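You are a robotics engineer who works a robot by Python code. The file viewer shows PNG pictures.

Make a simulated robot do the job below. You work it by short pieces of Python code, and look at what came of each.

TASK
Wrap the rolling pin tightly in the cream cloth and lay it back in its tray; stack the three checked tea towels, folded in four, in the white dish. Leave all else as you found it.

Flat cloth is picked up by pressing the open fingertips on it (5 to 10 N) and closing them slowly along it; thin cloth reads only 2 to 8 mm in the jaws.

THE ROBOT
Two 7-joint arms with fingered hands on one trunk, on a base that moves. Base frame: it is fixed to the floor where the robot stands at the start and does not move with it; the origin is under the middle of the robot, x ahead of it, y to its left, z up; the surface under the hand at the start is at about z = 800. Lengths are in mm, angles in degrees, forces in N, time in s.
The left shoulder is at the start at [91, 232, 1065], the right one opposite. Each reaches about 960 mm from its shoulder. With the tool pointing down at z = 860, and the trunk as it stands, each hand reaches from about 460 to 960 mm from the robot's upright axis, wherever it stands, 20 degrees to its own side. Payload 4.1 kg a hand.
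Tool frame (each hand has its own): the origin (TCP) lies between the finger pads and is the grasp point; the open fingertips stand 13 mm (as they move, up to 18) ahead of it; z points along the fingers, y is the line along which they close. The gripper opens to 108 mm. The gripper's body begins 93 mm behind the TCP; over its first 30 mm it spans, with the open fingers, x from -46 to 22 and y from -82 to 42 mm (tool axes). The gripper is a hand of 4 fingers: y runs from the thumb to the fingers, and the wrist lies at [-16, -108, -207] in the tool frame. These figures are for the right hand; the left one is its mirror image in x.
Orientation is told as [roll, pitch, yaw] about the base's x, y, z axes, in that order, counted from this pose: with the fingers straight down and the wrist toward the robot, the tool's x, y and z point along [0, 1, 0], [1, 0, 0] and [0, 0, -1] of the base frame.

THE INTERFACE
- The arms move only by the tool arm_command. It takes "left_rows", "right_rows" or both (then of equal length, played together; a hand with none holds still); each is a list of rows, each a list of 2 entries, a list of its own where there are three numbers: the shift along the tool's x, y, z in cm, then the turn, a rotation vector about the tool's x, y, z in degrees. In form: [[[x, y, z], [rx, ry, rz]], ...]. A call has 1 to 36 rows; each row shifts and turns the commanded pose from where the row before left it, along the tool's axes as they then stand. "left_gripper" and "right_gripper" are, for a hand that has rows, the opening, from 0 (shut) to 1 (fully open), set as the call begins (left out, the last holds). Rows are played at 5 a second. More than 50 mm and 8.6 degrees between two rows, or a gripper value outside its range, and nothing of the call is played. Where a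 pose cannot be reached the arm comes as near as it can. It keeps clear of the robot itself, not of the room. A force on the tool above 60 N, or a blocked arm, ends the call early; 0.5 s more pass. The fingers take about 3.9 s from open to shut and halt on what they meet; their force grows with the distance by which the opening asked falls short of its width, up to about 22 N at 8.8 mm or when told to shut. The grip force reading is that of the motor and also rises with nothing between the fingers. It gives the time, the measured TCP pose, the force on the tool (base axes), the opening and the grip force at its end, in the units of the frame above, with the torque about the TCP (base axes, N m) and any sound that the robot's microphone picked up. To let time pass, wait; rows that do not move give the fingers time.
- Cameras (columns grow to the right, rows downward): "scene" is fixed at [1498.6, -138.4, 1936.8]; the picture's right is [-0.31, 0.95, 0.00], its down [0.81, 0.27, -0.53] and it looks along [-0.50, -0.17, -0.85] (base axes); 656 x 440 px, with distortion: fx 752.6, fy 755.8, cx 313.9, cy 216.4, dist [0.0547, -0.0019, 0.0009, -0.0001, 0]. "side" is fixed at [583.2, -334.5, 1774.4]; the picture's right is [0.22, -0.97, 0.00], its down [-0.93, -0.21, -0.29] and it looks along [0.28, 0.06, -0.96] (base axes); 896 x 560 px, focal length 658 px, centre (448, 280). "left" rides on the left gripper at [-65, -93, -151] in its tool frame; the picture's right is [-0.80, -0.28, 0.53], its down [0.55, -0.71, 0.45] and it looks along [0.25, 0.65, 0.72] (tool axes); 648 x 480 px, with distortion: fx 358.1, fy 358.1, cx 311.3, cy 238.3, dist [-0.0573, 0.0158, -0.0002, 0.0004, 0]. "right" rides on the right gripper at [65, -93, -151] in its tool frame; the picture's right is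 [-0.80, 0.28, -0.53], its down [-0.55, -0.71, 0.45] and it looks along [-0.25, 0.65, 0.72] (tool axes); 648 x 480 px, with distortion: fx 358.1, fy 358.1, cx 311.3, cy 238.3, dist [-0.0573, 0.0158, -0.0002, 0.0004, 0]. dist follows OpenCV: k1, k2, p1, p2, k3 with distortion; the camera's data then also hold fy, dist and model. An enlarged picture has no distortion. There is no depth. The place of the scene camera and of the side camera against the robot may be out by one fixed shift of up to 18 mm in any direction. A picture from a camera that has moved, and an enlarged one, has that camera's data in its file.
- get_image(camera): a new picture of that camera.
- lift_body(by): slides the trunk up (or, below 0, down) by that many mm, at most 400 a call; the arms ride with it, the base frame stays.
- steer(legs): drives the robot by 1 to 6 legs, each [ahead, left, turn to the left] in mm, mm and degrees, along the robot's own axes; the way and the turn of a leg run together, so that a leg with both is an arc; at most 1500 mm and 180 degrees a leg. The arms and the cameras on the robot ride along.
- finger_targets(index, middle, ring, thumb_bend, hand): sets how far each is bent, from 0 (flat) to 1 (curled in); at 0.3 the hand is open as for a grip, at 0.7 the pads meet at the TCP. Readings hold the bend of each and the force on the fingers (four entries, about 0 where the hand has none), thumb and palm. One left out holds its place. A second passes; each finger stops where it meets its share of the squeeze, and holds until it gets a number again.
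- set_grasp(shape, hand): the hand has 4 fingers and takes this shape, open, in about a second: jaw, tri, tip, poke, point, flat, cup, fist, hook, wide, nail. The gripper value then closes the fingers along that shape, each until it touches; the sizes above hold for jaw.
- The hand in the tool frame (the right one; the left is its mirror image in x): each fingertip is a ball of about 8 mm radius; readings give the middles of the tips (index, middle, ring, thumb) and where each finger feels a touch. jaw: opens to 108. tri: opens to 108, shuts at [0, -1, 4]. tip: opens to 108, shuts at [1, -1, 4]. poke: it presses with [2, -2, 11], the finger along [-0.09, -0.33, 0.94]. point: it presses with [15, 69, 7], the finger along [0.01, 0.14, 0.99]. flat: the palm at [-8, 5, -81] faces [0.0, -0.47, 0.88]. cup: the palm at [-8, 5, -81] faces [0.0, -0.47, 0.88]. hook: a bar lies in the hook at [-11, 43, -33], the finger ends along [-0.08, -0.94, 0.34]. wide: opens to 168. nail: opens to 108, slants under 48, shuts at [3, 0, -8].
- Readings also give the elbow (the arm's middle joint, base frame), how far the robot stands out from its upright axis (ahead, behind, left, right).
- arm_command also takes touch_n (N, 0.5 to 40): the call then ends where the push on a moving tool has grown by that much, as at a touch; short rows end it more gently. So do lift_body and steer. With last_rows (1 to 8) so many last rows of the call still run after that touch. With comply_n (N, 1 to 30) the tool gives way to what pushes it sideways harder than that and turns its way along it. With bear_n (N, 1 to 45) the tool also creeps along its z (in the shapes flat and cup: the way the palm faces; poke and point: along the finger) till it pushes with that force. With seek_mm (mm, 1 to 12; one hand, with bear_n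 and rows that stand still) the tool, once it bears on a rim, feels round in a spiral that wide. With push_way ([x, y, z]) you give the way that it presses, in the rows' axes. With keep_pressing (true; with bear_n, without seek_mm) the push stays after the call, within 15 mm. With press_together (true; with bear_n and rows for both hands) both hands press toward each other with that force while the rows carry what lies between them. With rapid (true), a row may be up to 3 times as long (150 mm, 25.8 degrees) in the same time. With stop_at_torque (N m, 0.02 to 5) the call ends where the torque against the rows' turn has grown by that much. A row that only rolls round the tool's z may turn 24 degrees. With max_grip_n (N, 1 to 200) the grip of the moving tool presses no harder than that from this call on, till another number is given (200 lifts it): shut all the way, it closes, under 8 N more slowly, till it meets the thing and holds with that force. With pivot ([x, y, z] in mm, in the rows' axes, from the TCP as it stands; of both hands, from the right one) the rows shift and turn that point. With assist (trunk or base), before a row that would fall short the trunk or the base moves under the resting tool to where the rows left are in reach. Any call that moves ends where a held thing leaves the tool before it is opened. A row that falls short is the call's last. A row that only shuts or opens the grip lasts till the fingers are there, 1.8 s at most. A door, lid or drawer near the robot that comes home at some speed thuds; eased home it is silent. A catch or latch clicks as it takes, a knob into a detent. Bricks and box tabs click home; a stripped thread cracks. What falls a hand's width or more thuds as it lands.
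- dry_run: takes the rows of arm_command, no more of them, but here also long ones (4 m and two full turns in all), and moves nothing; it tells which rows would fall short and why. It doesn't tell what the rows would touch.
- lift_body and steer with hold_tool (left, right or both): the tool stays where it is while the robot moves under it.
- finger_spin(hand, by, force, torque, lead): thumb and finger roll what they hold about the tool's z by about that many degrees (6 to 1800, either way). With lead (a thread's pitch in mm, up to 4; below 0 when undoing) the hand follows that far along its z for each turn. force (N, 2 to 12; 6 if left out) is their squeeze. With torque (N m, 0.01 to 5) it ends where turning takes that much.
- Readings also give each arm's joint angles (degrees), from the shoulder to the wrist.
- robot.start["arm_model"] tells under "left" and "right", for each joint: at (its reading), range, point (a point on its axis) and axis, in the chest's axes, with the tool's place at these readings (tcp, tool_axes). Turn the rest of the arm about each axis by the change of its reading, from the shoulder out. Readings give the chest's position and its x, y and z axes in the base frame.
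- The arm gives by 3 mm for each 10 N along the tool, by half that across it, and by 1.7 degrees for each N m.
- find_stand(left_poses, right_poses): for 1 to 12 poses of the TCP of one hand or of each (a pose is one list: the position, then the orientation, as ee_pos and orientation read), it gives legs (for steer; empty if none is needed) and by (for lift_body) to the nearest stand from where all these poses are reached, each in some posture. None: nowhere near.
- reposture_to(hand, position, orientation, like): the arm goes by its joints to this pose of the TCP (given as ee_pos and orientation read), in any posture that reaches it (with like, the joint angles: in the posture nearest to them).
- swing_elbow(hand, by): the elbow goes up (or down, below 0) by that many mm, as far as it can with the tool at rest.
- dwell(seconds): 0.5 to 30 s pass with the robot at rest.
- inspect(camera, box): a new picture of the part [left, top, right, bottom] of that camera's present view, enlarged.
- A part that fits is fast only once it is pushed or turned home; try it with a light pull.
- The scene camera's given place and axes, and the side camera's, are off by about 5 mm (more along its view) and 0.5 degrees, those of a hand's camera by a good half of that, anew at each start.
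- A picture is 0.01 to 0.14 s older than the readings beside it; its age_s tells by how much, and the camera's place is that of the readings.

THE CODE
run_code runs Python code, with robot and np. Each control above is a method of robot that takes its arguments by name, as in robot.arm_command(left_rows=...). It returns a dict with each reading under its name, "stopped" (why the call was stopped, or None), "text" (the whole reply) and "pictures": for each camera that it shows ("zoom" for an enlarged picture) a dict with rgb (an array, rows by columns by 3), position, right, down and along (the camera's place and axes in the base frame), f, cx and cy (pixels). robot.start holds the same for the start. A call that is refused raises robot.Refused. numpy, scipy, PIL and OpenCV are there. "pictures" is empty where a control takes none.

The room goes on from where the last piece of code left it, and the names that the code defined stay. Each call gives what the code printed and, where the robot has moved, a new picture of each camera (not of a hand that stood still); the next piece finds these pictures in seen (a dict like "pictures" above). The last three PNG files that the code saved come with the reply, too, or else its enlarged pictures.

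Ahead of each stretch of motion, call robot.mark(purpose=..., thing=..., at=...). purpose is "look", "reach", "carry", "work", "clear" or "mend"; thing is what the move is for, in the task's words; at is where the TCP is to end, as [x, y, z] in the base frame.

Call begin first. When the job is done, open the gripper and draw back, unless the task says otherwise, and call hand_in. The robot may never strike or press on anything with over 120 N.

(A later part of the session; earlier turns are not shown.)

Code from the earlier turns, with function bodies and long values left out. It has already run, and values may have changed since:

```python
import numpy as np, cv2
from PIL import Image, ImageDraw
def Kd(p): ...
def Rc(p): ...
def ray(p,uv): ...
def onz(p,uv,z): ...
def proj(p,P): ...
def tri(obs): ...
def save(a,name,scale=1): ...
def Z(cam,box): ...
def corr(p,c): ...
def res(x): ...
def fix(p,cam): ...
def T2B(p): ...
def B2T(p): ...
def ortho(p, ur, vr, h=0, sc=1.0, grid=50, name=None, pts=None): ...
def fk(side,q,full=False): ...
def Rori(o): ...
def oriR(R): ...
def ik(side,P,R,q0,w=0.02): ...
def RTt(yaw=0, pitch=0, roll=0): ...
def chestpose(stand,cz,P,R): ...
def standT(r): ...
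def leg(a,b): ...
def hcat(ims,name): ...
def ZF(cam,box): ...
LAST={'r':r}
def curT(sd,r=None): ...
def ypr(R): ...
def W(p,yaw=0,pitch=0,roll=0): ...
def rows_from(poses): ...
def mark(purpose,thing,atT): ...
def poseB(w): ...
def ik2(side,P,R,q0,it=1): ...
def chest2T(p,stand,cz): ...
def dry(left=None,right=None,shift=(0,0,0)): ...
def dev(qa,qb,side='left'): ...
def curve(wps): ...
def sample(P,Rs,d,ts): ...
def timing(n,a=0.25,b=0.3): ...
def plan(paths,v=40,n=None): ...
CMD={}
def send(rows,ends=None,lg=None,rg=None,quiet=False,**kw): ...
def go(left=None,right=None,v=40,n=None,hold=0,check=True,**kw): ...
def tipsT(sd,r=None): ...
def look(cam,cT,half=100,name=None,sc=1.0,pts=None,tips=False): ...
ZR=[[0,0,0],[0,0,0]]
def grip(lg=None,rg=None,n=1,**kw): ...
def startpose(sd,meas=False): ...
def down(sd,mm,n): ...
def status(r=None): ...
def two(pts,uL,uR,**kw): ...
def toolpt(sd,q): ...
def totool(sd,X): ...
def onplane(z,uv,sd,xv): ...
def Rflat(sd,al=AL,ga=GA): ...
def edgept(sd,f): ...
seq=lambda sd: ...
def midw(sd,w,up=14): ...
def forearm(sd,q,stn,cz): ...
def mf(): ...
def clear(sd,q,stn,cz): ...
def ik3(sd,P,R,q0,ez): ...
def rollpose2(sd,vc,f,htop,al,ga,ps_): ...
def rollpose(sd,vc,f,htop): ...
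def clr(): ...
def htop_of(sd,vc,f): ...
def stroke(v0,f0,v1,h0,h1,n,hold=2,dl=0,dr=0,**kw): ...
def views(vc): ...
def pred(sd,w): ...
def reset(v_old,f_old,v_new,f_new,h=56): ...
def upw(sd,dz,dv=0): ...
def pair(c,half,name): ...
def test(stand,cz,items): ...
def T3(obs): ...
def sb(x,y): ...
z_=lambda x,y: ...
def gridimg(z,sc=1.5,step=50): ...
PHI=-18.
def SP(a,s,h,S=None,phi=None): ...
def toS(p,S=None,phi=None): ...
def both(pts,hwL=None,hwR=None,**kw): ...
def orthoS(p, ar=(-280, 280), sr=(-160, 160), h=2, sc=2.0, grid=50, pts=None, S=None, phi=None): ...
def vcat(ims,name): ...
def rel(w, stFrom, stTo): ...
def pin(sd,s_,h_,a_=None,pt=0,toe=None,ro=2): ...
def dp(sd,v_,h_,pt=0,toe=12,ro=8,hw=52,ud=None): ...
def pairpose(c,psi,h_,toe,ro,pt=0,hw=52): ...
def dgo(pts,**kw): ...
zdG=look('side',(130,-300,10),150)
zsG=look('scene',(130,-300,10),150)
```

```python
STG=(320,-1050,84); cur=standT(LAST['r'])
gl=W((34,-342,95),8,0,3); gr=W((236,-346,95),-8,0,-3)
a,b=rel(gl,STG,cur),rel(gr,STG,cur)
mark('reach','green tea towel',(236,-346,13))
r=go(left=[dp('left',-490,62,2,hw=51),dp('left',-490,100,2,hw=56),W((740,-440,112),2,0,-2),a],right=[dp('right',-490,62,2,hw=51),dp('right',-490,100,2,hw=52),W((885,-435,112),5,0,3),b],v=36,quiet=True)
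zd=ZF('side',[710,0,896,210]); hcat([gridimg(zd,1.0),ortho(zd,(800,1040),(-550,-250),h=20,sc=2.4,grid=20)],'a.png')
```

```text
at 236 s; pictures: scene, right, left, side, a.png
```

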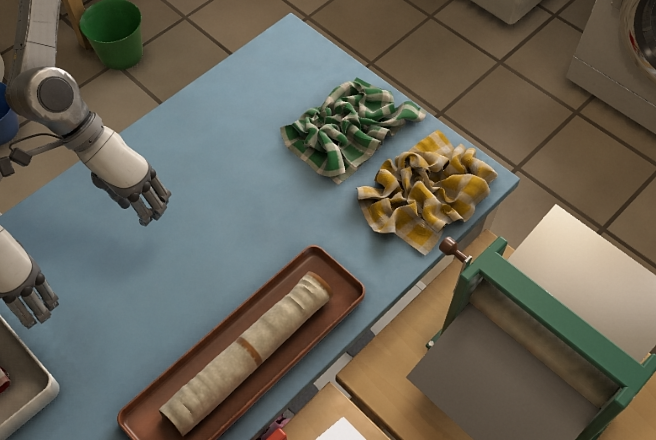

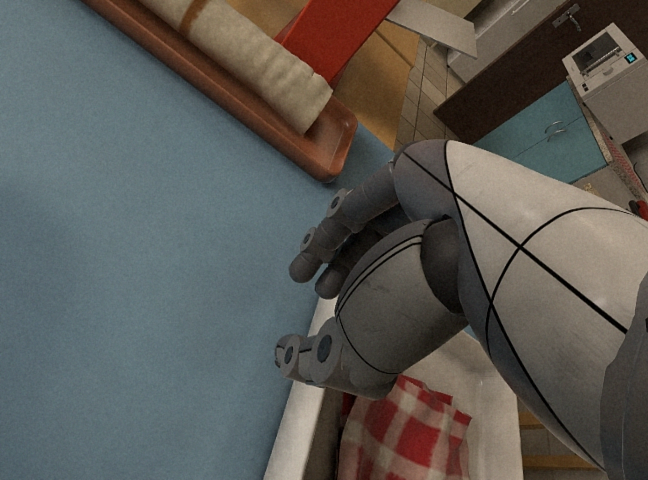

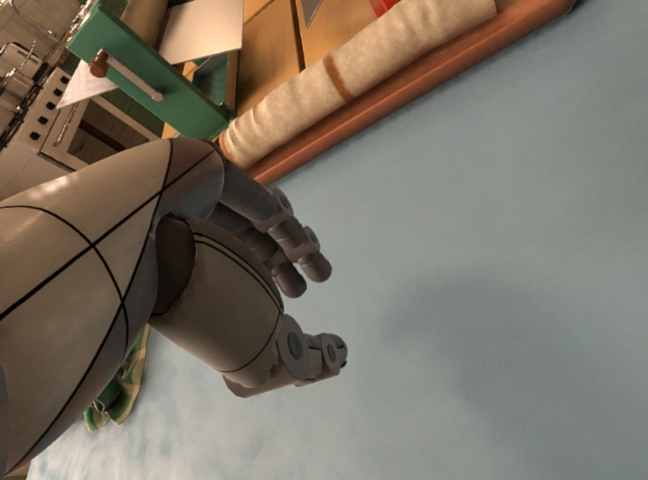

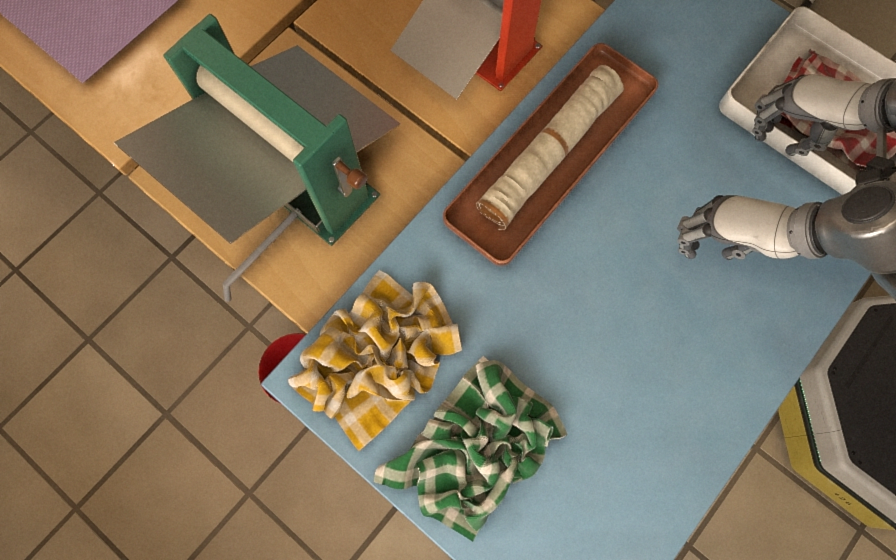

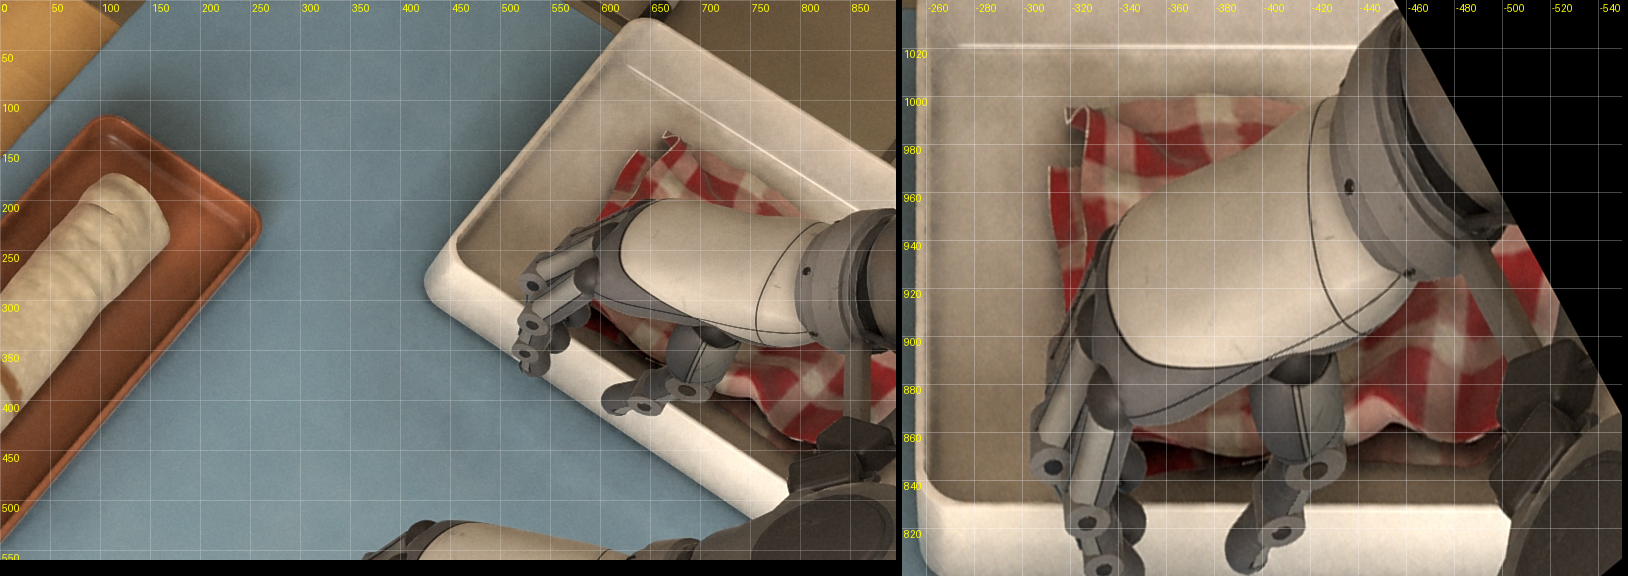

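```python
r=robot.steer(legs=[leg(standT(LAST['r']),STG)]); LAST['r']=r; CMD.clear(); status()
zd=ZF('side',[710,0,896,210]); hcat([gridimg(zd,1.0),ortho(zd,(800,1040),(-550,-250),h=20,sc=2.4,grid=20)],'a.png')
zl=look('left',(35,-342,5),70,sc=1.4); zr=look('right',(232,-346,5),70,sc=1.4); hcat([zl['I'],zr['I']],'b.png')
```

```text
t 239.9 stopped None stand [  315.7 -1052.9    84.3] cz 1272.6
left [  26.5 -343.4   96.3] [7.9 0.1 2.8] F [0.1 0.  2. ] Tq(tool,Ncm) [ 12.8  13.9 -13.4] w 28.8 g 0.1 ff [0.0, 0.0, 0.1, 0.0, 0.1, 0.0] q [ 65.  68. -95. 105.  32. -53.  94.]
    tips [[-8.6, 21.5, 4.8], [10.1, 23.7, 5.2], [27.0, 23.1, -0.3], [1.1, -24.3, 2.9]] touch None
right [ 227.9 -348.6   94.4] [-7.4 -0.3 -2.6] F [ 1.5 -0.1  0.8] Tq(tool,Ncm) [ 18.3  31.7 -17. ] w 31.5 g 0.1 ff [0.1, 0.0, 0.0, 0.0, 0.1, 0.1] q [ 71.   3. -80.  68.  32. -77.  87.]
    tips [[9.1, 22.2, 3.5], [-9.5, 23.6, 4.3], [-27.1, 22.6, -0.4], [-0.6, -23.2, 3.1]] touch None
at 240 s; pictures: scene, right, left, side, a.png, b.png
```

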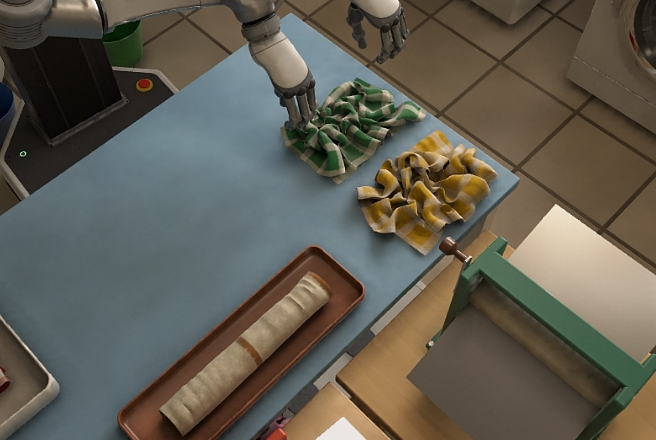

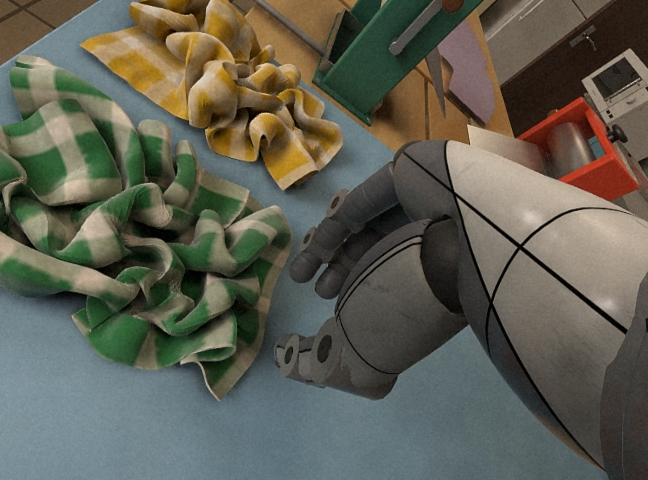

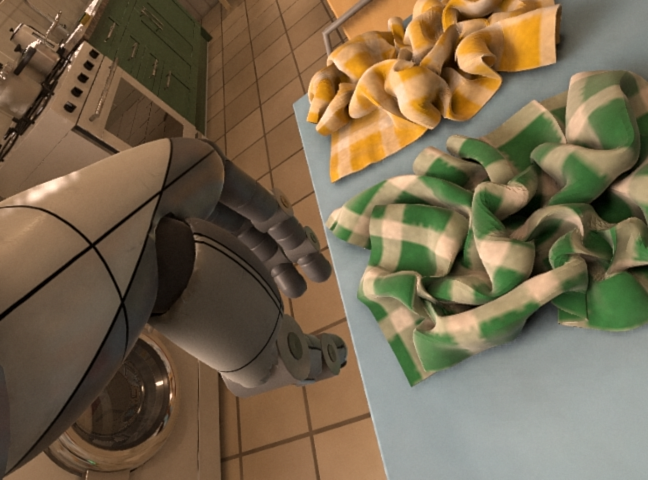

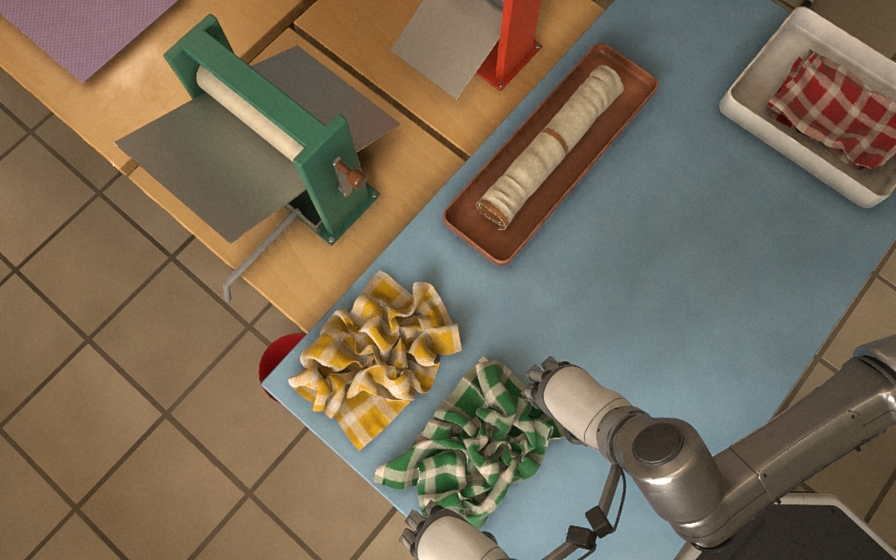

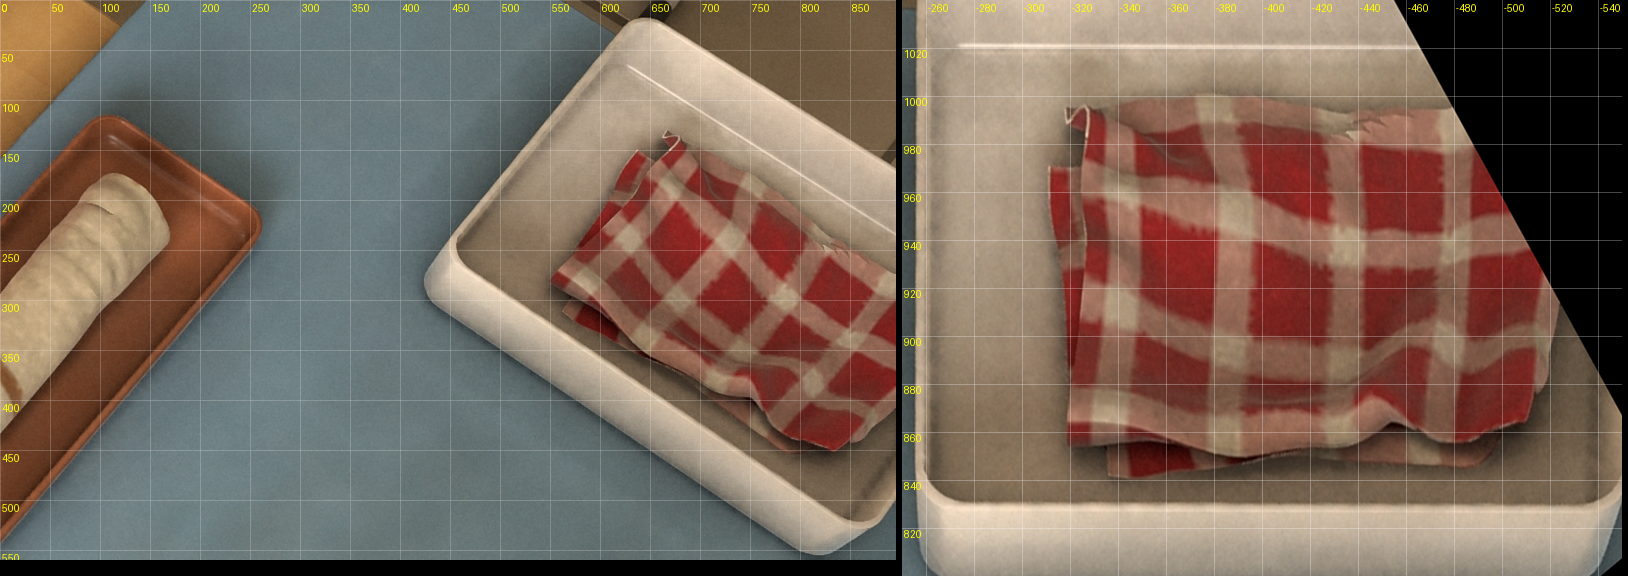

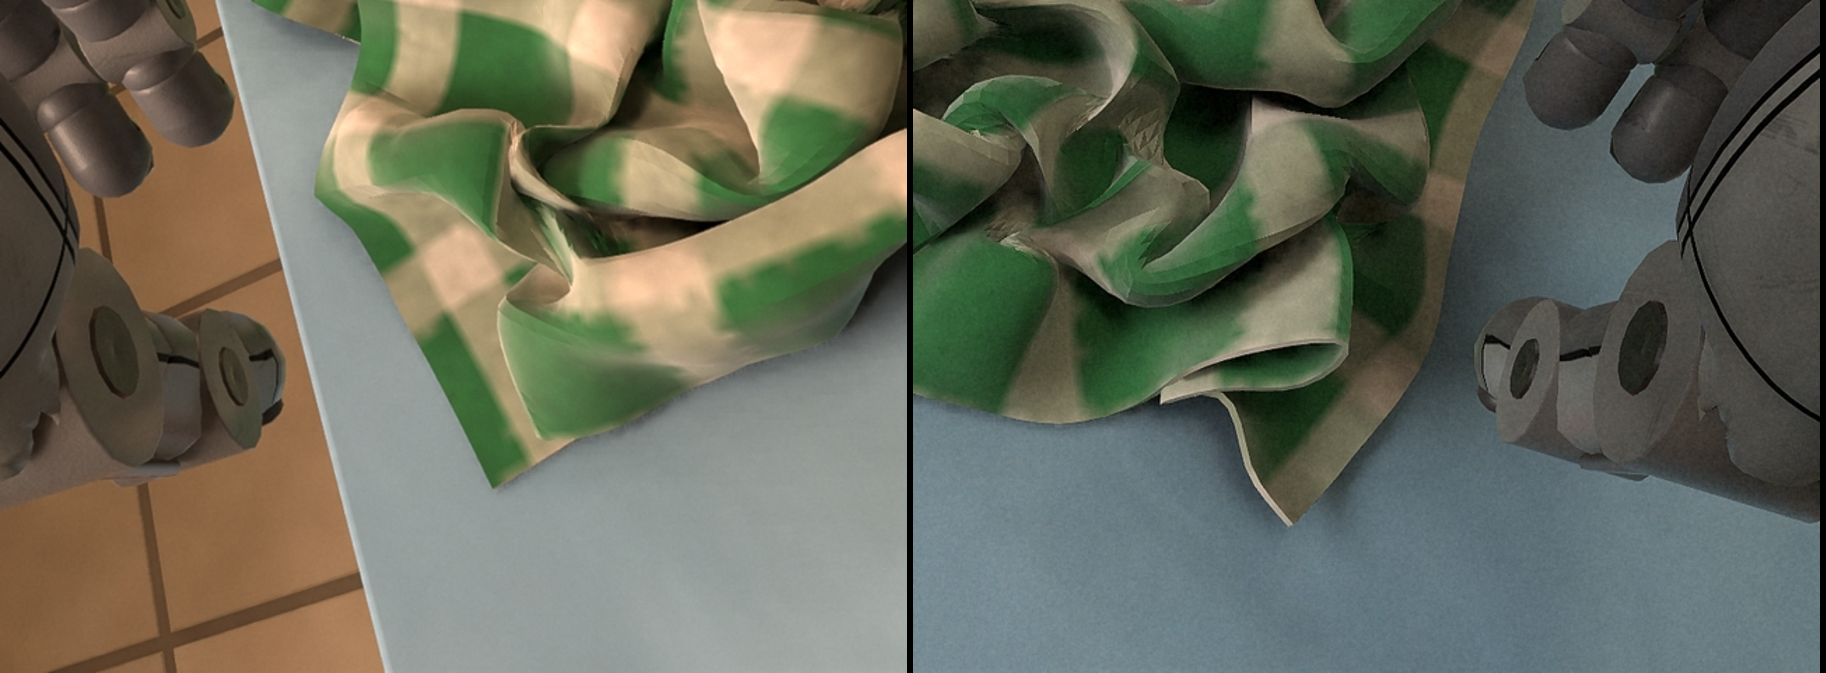

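```python
def camT(w,sd): return w[0]+w[1]@np.array([65 if sd=='right' else -65,-93,-151])
print(np.linalg.norm(camT(curT('left'),'left')-camT(curT('right'),'right')), np.linalg.norm(camT(W((35.5,-339,16),3,0,-1),'left')-camT(W((231,-346,16),-7,0,0),'right')))
r=go(left=[W((26,-340,50),4,0,0),W((27,-339,27),3,0,-1),W((34,-339,22),3,0,-1),W((35.5,-339,16),3,0,-1)],
     right=[W((243,-346,55),-7,0,0),W((243,-346,29),-7,0,0),W((233,-346,24),-7,0,0),W((231,-346,16),-7,0,0)],n=10,lg=40/108,rg=43/108)
r=send({'left':[ZR]*4,'right':[ZR]*4},bear_n=9)
zl=look('left',(38,-340,8),55,sc=1.4,tips=True); zr=look('right',(228,-346,8),55,sc=1.4,tips=True); hcat([zl['I'],zr['I']],'a.png')
a=look('scene',(38,-340,8),60,sc=1.3,tips=True); b=look('scene',(232,-346,8),60,sc=1.3,tips=True); hcat([a['I'],b['I']],'b.png')
```

```text
34.27167693007699 52.55585613995756
t 243.1 stopped None stand [  315.7 -1052.9    84.3] cz 1272.6
left [  36.8 -339.5   16.7] [ 3.   0.2 -1. ] F [ 1.  -0.9  0.4] Tq(tool,Ncm) [  3.9  27.6 -29. ] w 37.0 g 0.1 ff [0.0, 0.0, 0.1, 0.0, 0.1, 0.0] q [ 56.  63. -94.  94.  23. -41.  96.]
    tips [[-8.4, 26.7, 5.1], [9.7, 27.8, 5.3], [26.8, 28.4, -0.2], [2.1, -28.2, 2.1]] touch None
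right [ 231.8 -346.    16.5] [-7.2 -0.1 -0.1] F [-0.4  0.6 -0.2] Tq(tool,Ncm) [ 23.    0.2 -20. ] w 42.5 g 0.1 ff [0.0, 0.0, 0.1, 0.2, 0.1, 0.0] q [ 64.   0. -83.  58.  27. -67.  89.]
    tips [[8.0, 29.2, 3.8], [-9.8, 28.3, 4.6], [-28.1, 29.9, 0.1], [-2.0, -30.4, 3.6]] touch None
t 244.4 stopped None stand [  315.7 -1052.9    84.3] cz 1272.8
left [  36.9 -339.5   12.5] [ 3.1  0.4 -1.1] F [ 0.6 -0.5  9. ] Tq(tool,Ncm) [  6.7  39.6 -33.9] w 39.0 g 0.0 ff [0.0, 0.3, 0.1, 0.1, 0.3, 0.0] q [ 56.  62. -94.  93.  23. -41.  96.]
    tips [[-8.8, 27.1, 3.9], [9.7, 27.8, 5.3], [26.8, 28.4, -0.2], [2.1, -28.2, 2.1]] touch [None, [14.1, 25.9, 12.8], None, None]
right [ 232.  -346.5   12.2] [-7.2 -0.  -0.1] F [ 0.5  0.1 11.7] Tq(tool,Ncm) [35.5  9.9 -1.1] w 42.2 g 0.0 ff [0.1, 0.0, 0.1, 0.1, 0.0, 0.1] q [ 64.  -0. -83.  57.  27. -66.  88.]
    tips [[9.4, 29.0, 3.6], [-8.6, 29.0, 2.8], [-28.1, 29.9, 0.1], [-2.6, -28.5, 3.2]] touch None
at 244 s; pictures: scene, right, left, side, a.png, b.png
```

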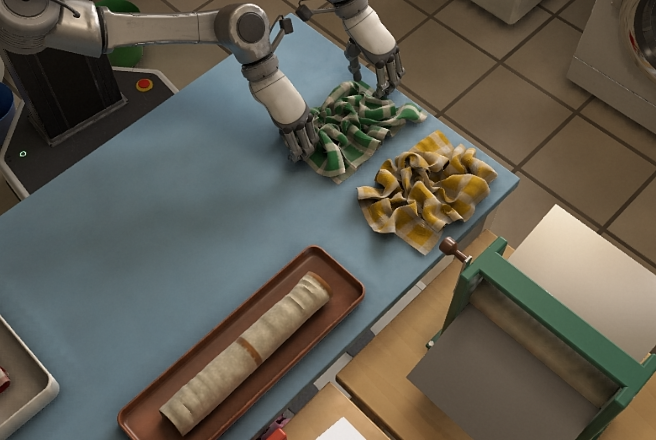

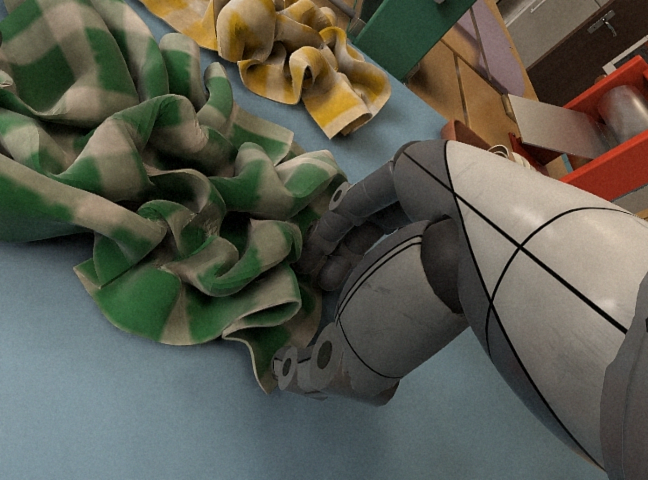

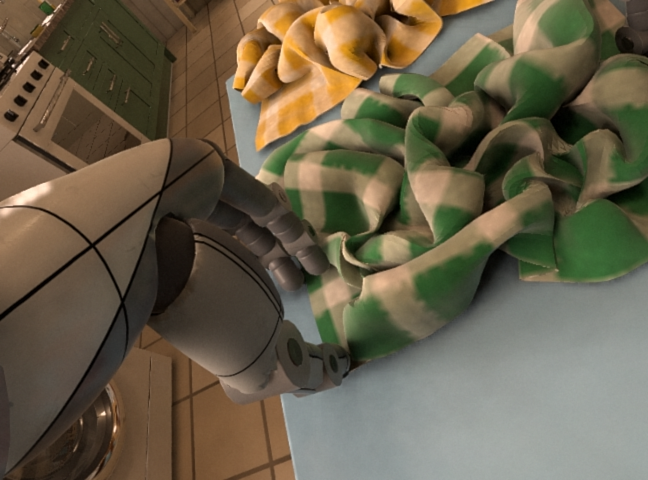

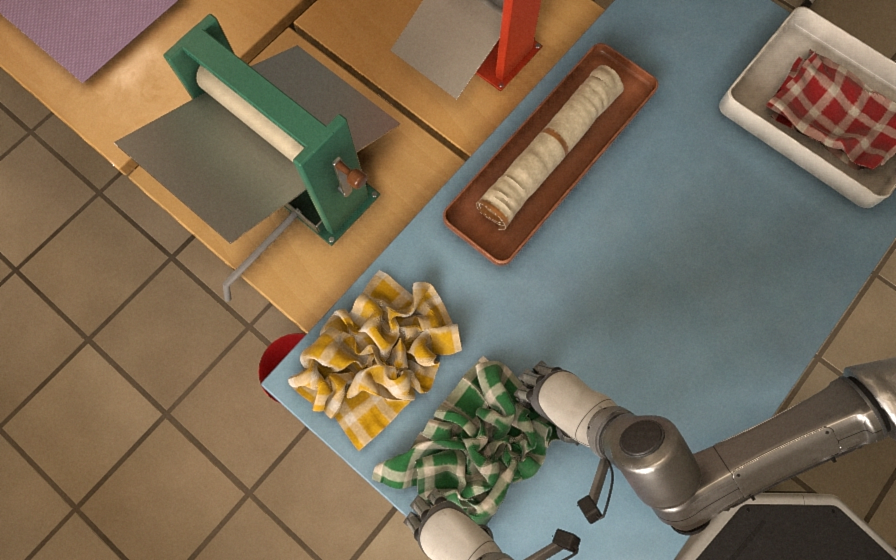

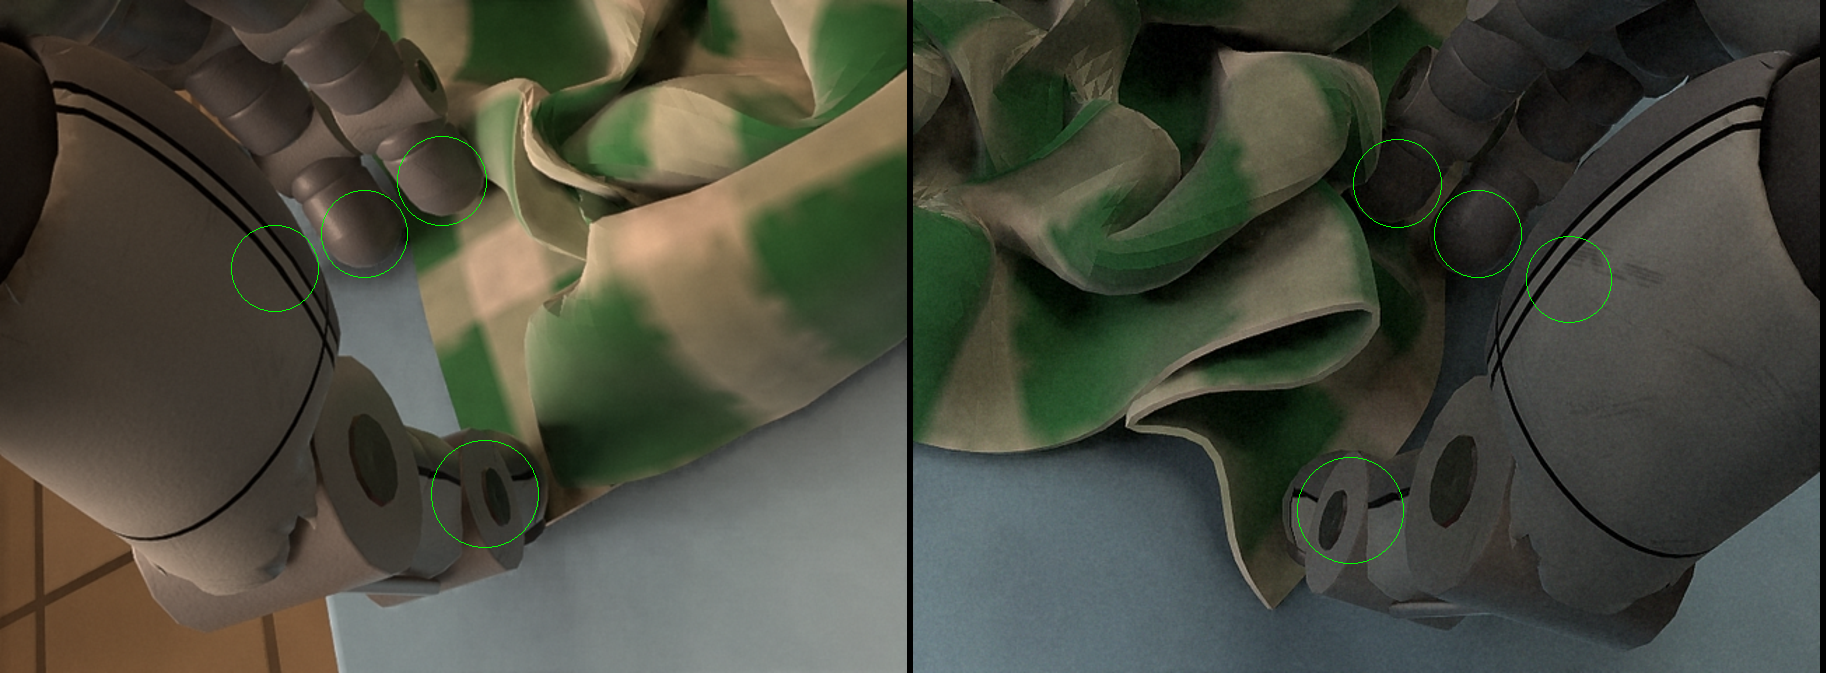

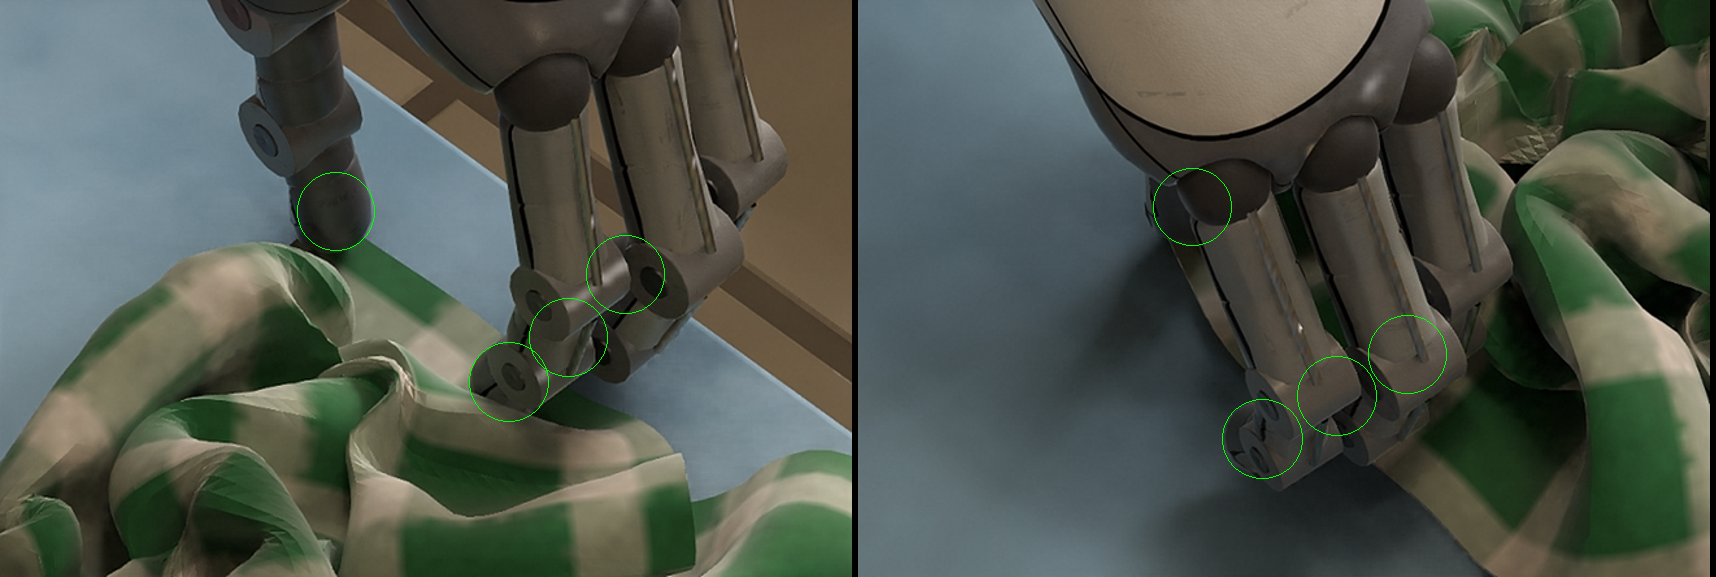

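```python
r=send({'left':[ZR]*6,'right':[ZR]*6},lg=0.15,rg=0.15,bear_n=10)
zl=look('left',(38,-340,8),50,sc=1.4); zr=look('right',(228,-346,8),50,sc=1.4); hcat([zl['I'],zr['I']],'a.png')
a=look('scene',(38,-340,8),50,sc=1.3); b=look('scene',(232,-346,8),50,sc=1.3); hcat([a['I'],b['I']],'b.png')
```

```text
t 246.7 stopped None stand [  315.8 -1052.9    84.3] cz 1272.7
left [  37.2 -338.5   11.5] [ 3.   0.5 -1. ] F [-0.3  1.2 10.3] Tq(tool,Ncm) [-12.9  18.8 -17.6] w 10.2 g 1.0 ff [0.0, 2.2, 0.0, 0.0, 0.0, 0.0] q [ 56.  62. -94.  93.  23. -41.  96.]
    tips [[-7.7, 9.8, 3.1], [9.8, 10.6, 4.1], [27.4, 7.4, 0.6], [-1.8, -9.9, 1.6]] touch [None, [12.9, 8.8, 11.5], None, None]
right [ 232.1 -344.9   10.7] [-7.2  0.3  0. ] F [ 2.   1.8 12.5] Tq(tool,Ncm) [ 1.4  0.3 -9. ] w 13.0 g 0.8 ff [0.1, 0.0, 0.0, 0.0, 0.1, 0.0] q [ 64.  -1. -83.  56.  27. -66.  88.]
    tips [[7.9, 9.8, 3.0], [-10.2, 10.5, 3.3], [-27.9, 8.5, 0.7], [1.1, -8.8, 1.1]] touch None
at 247 s; pictures: scene, right, left, side, a.png, b.png
```

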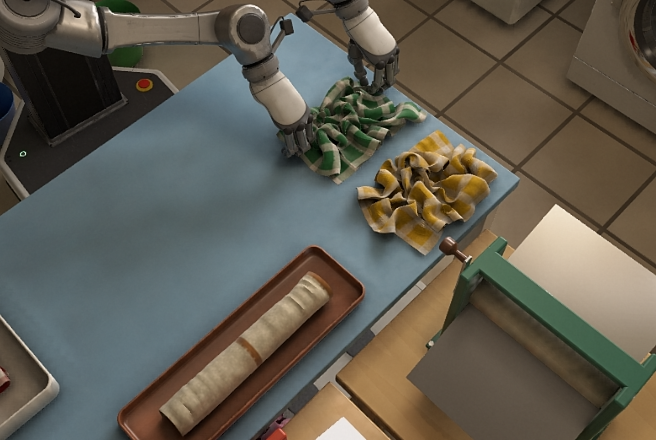

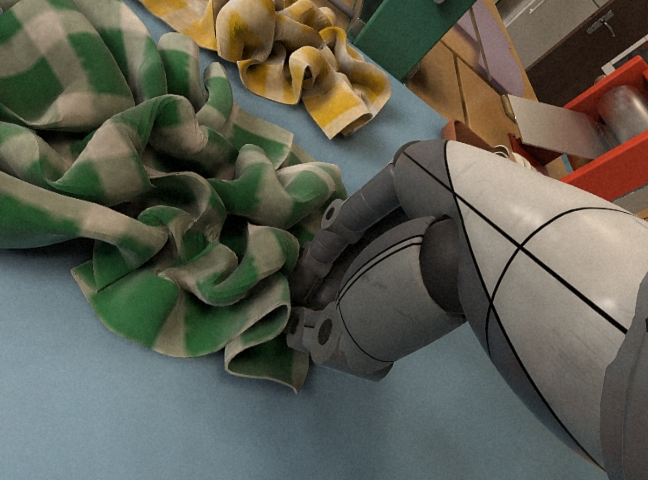

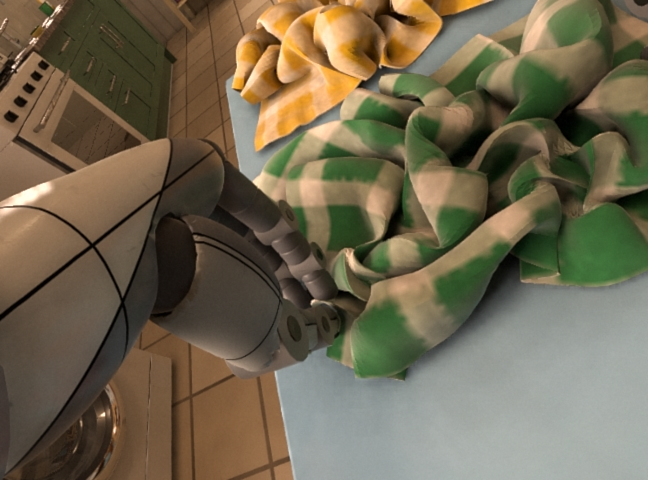

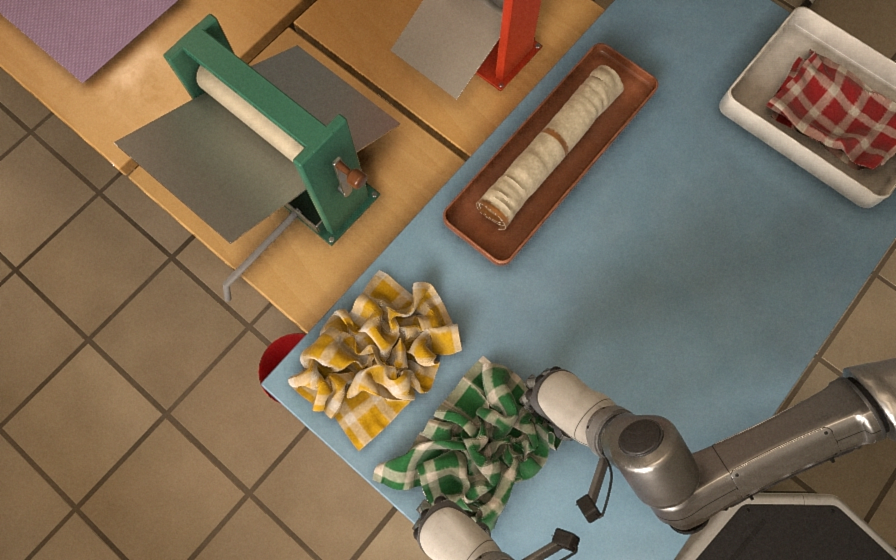

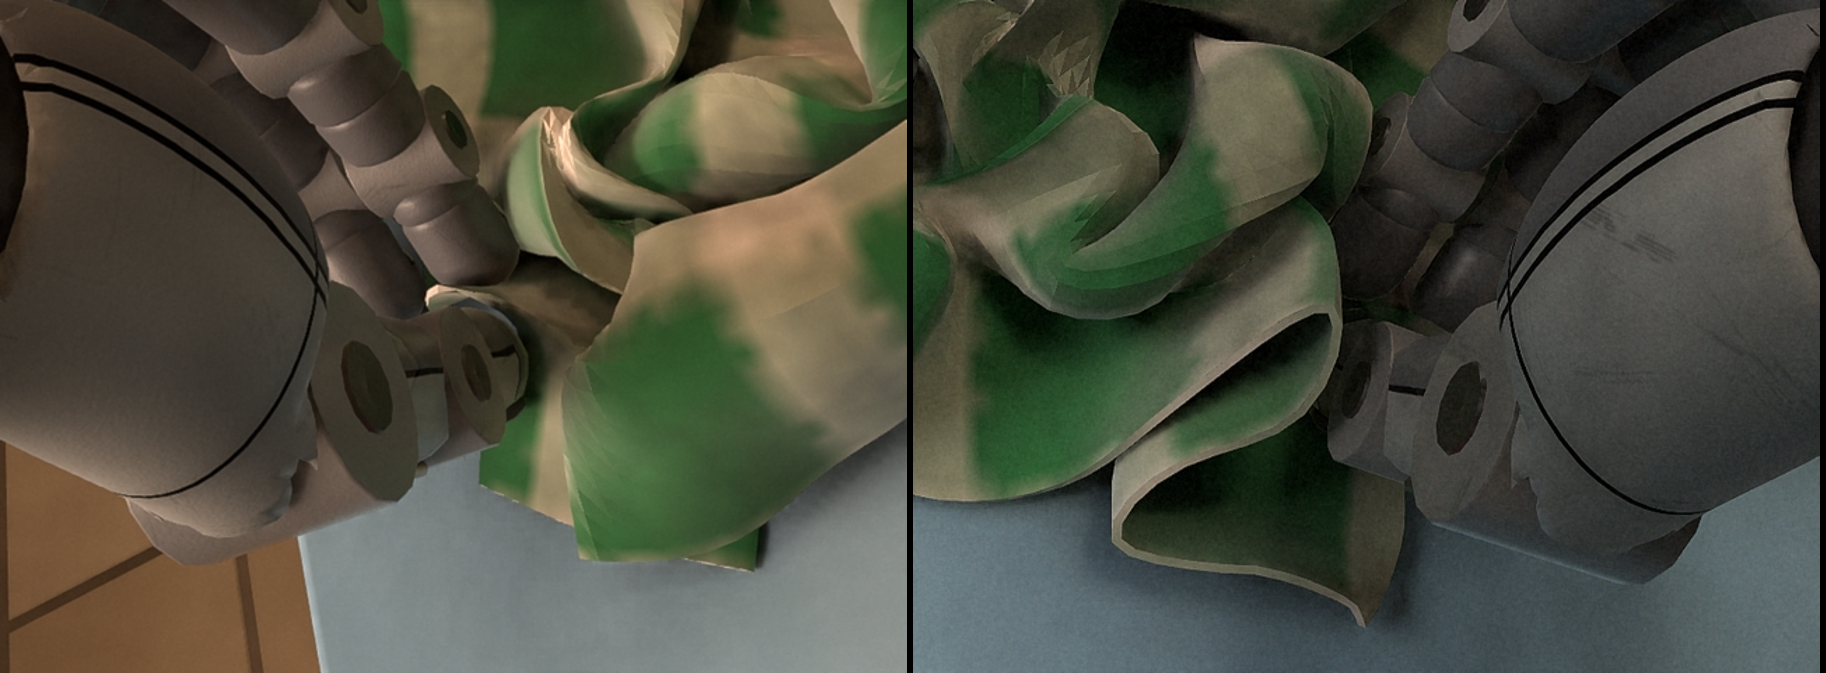

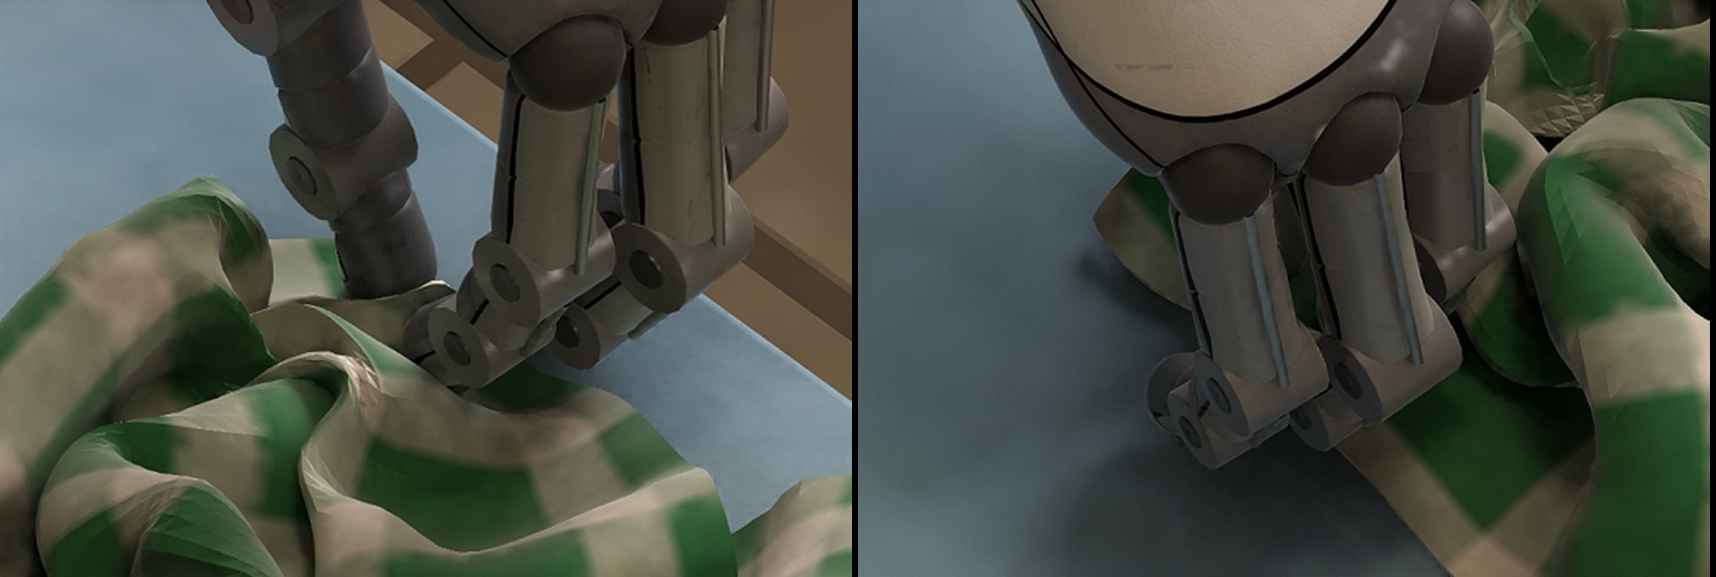

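```python
def bright(I,g=0.55):
    a=np.asarray(I).astype(float)/255; return Image.fromarray((255*np.clip(a**g*1.15,0,1)).astype(np.uint8))
zr=look('right',(232,-346,8),26,sc=1.4); zl=look('left',(232,-346,10),45,sc=1.4); zd=look('side',(236,-355,8),45,sc=1.1)
hcat([bright(zr['I'],0.45),bright(zd['I'])],'a.png')
z1=look('left',(37,-338,8),24,sc=1.4); hcat([z1['I'],bright(zl['I'])],'b.png')
```

```text
at 247 s; pictures: a.png, b.png
```

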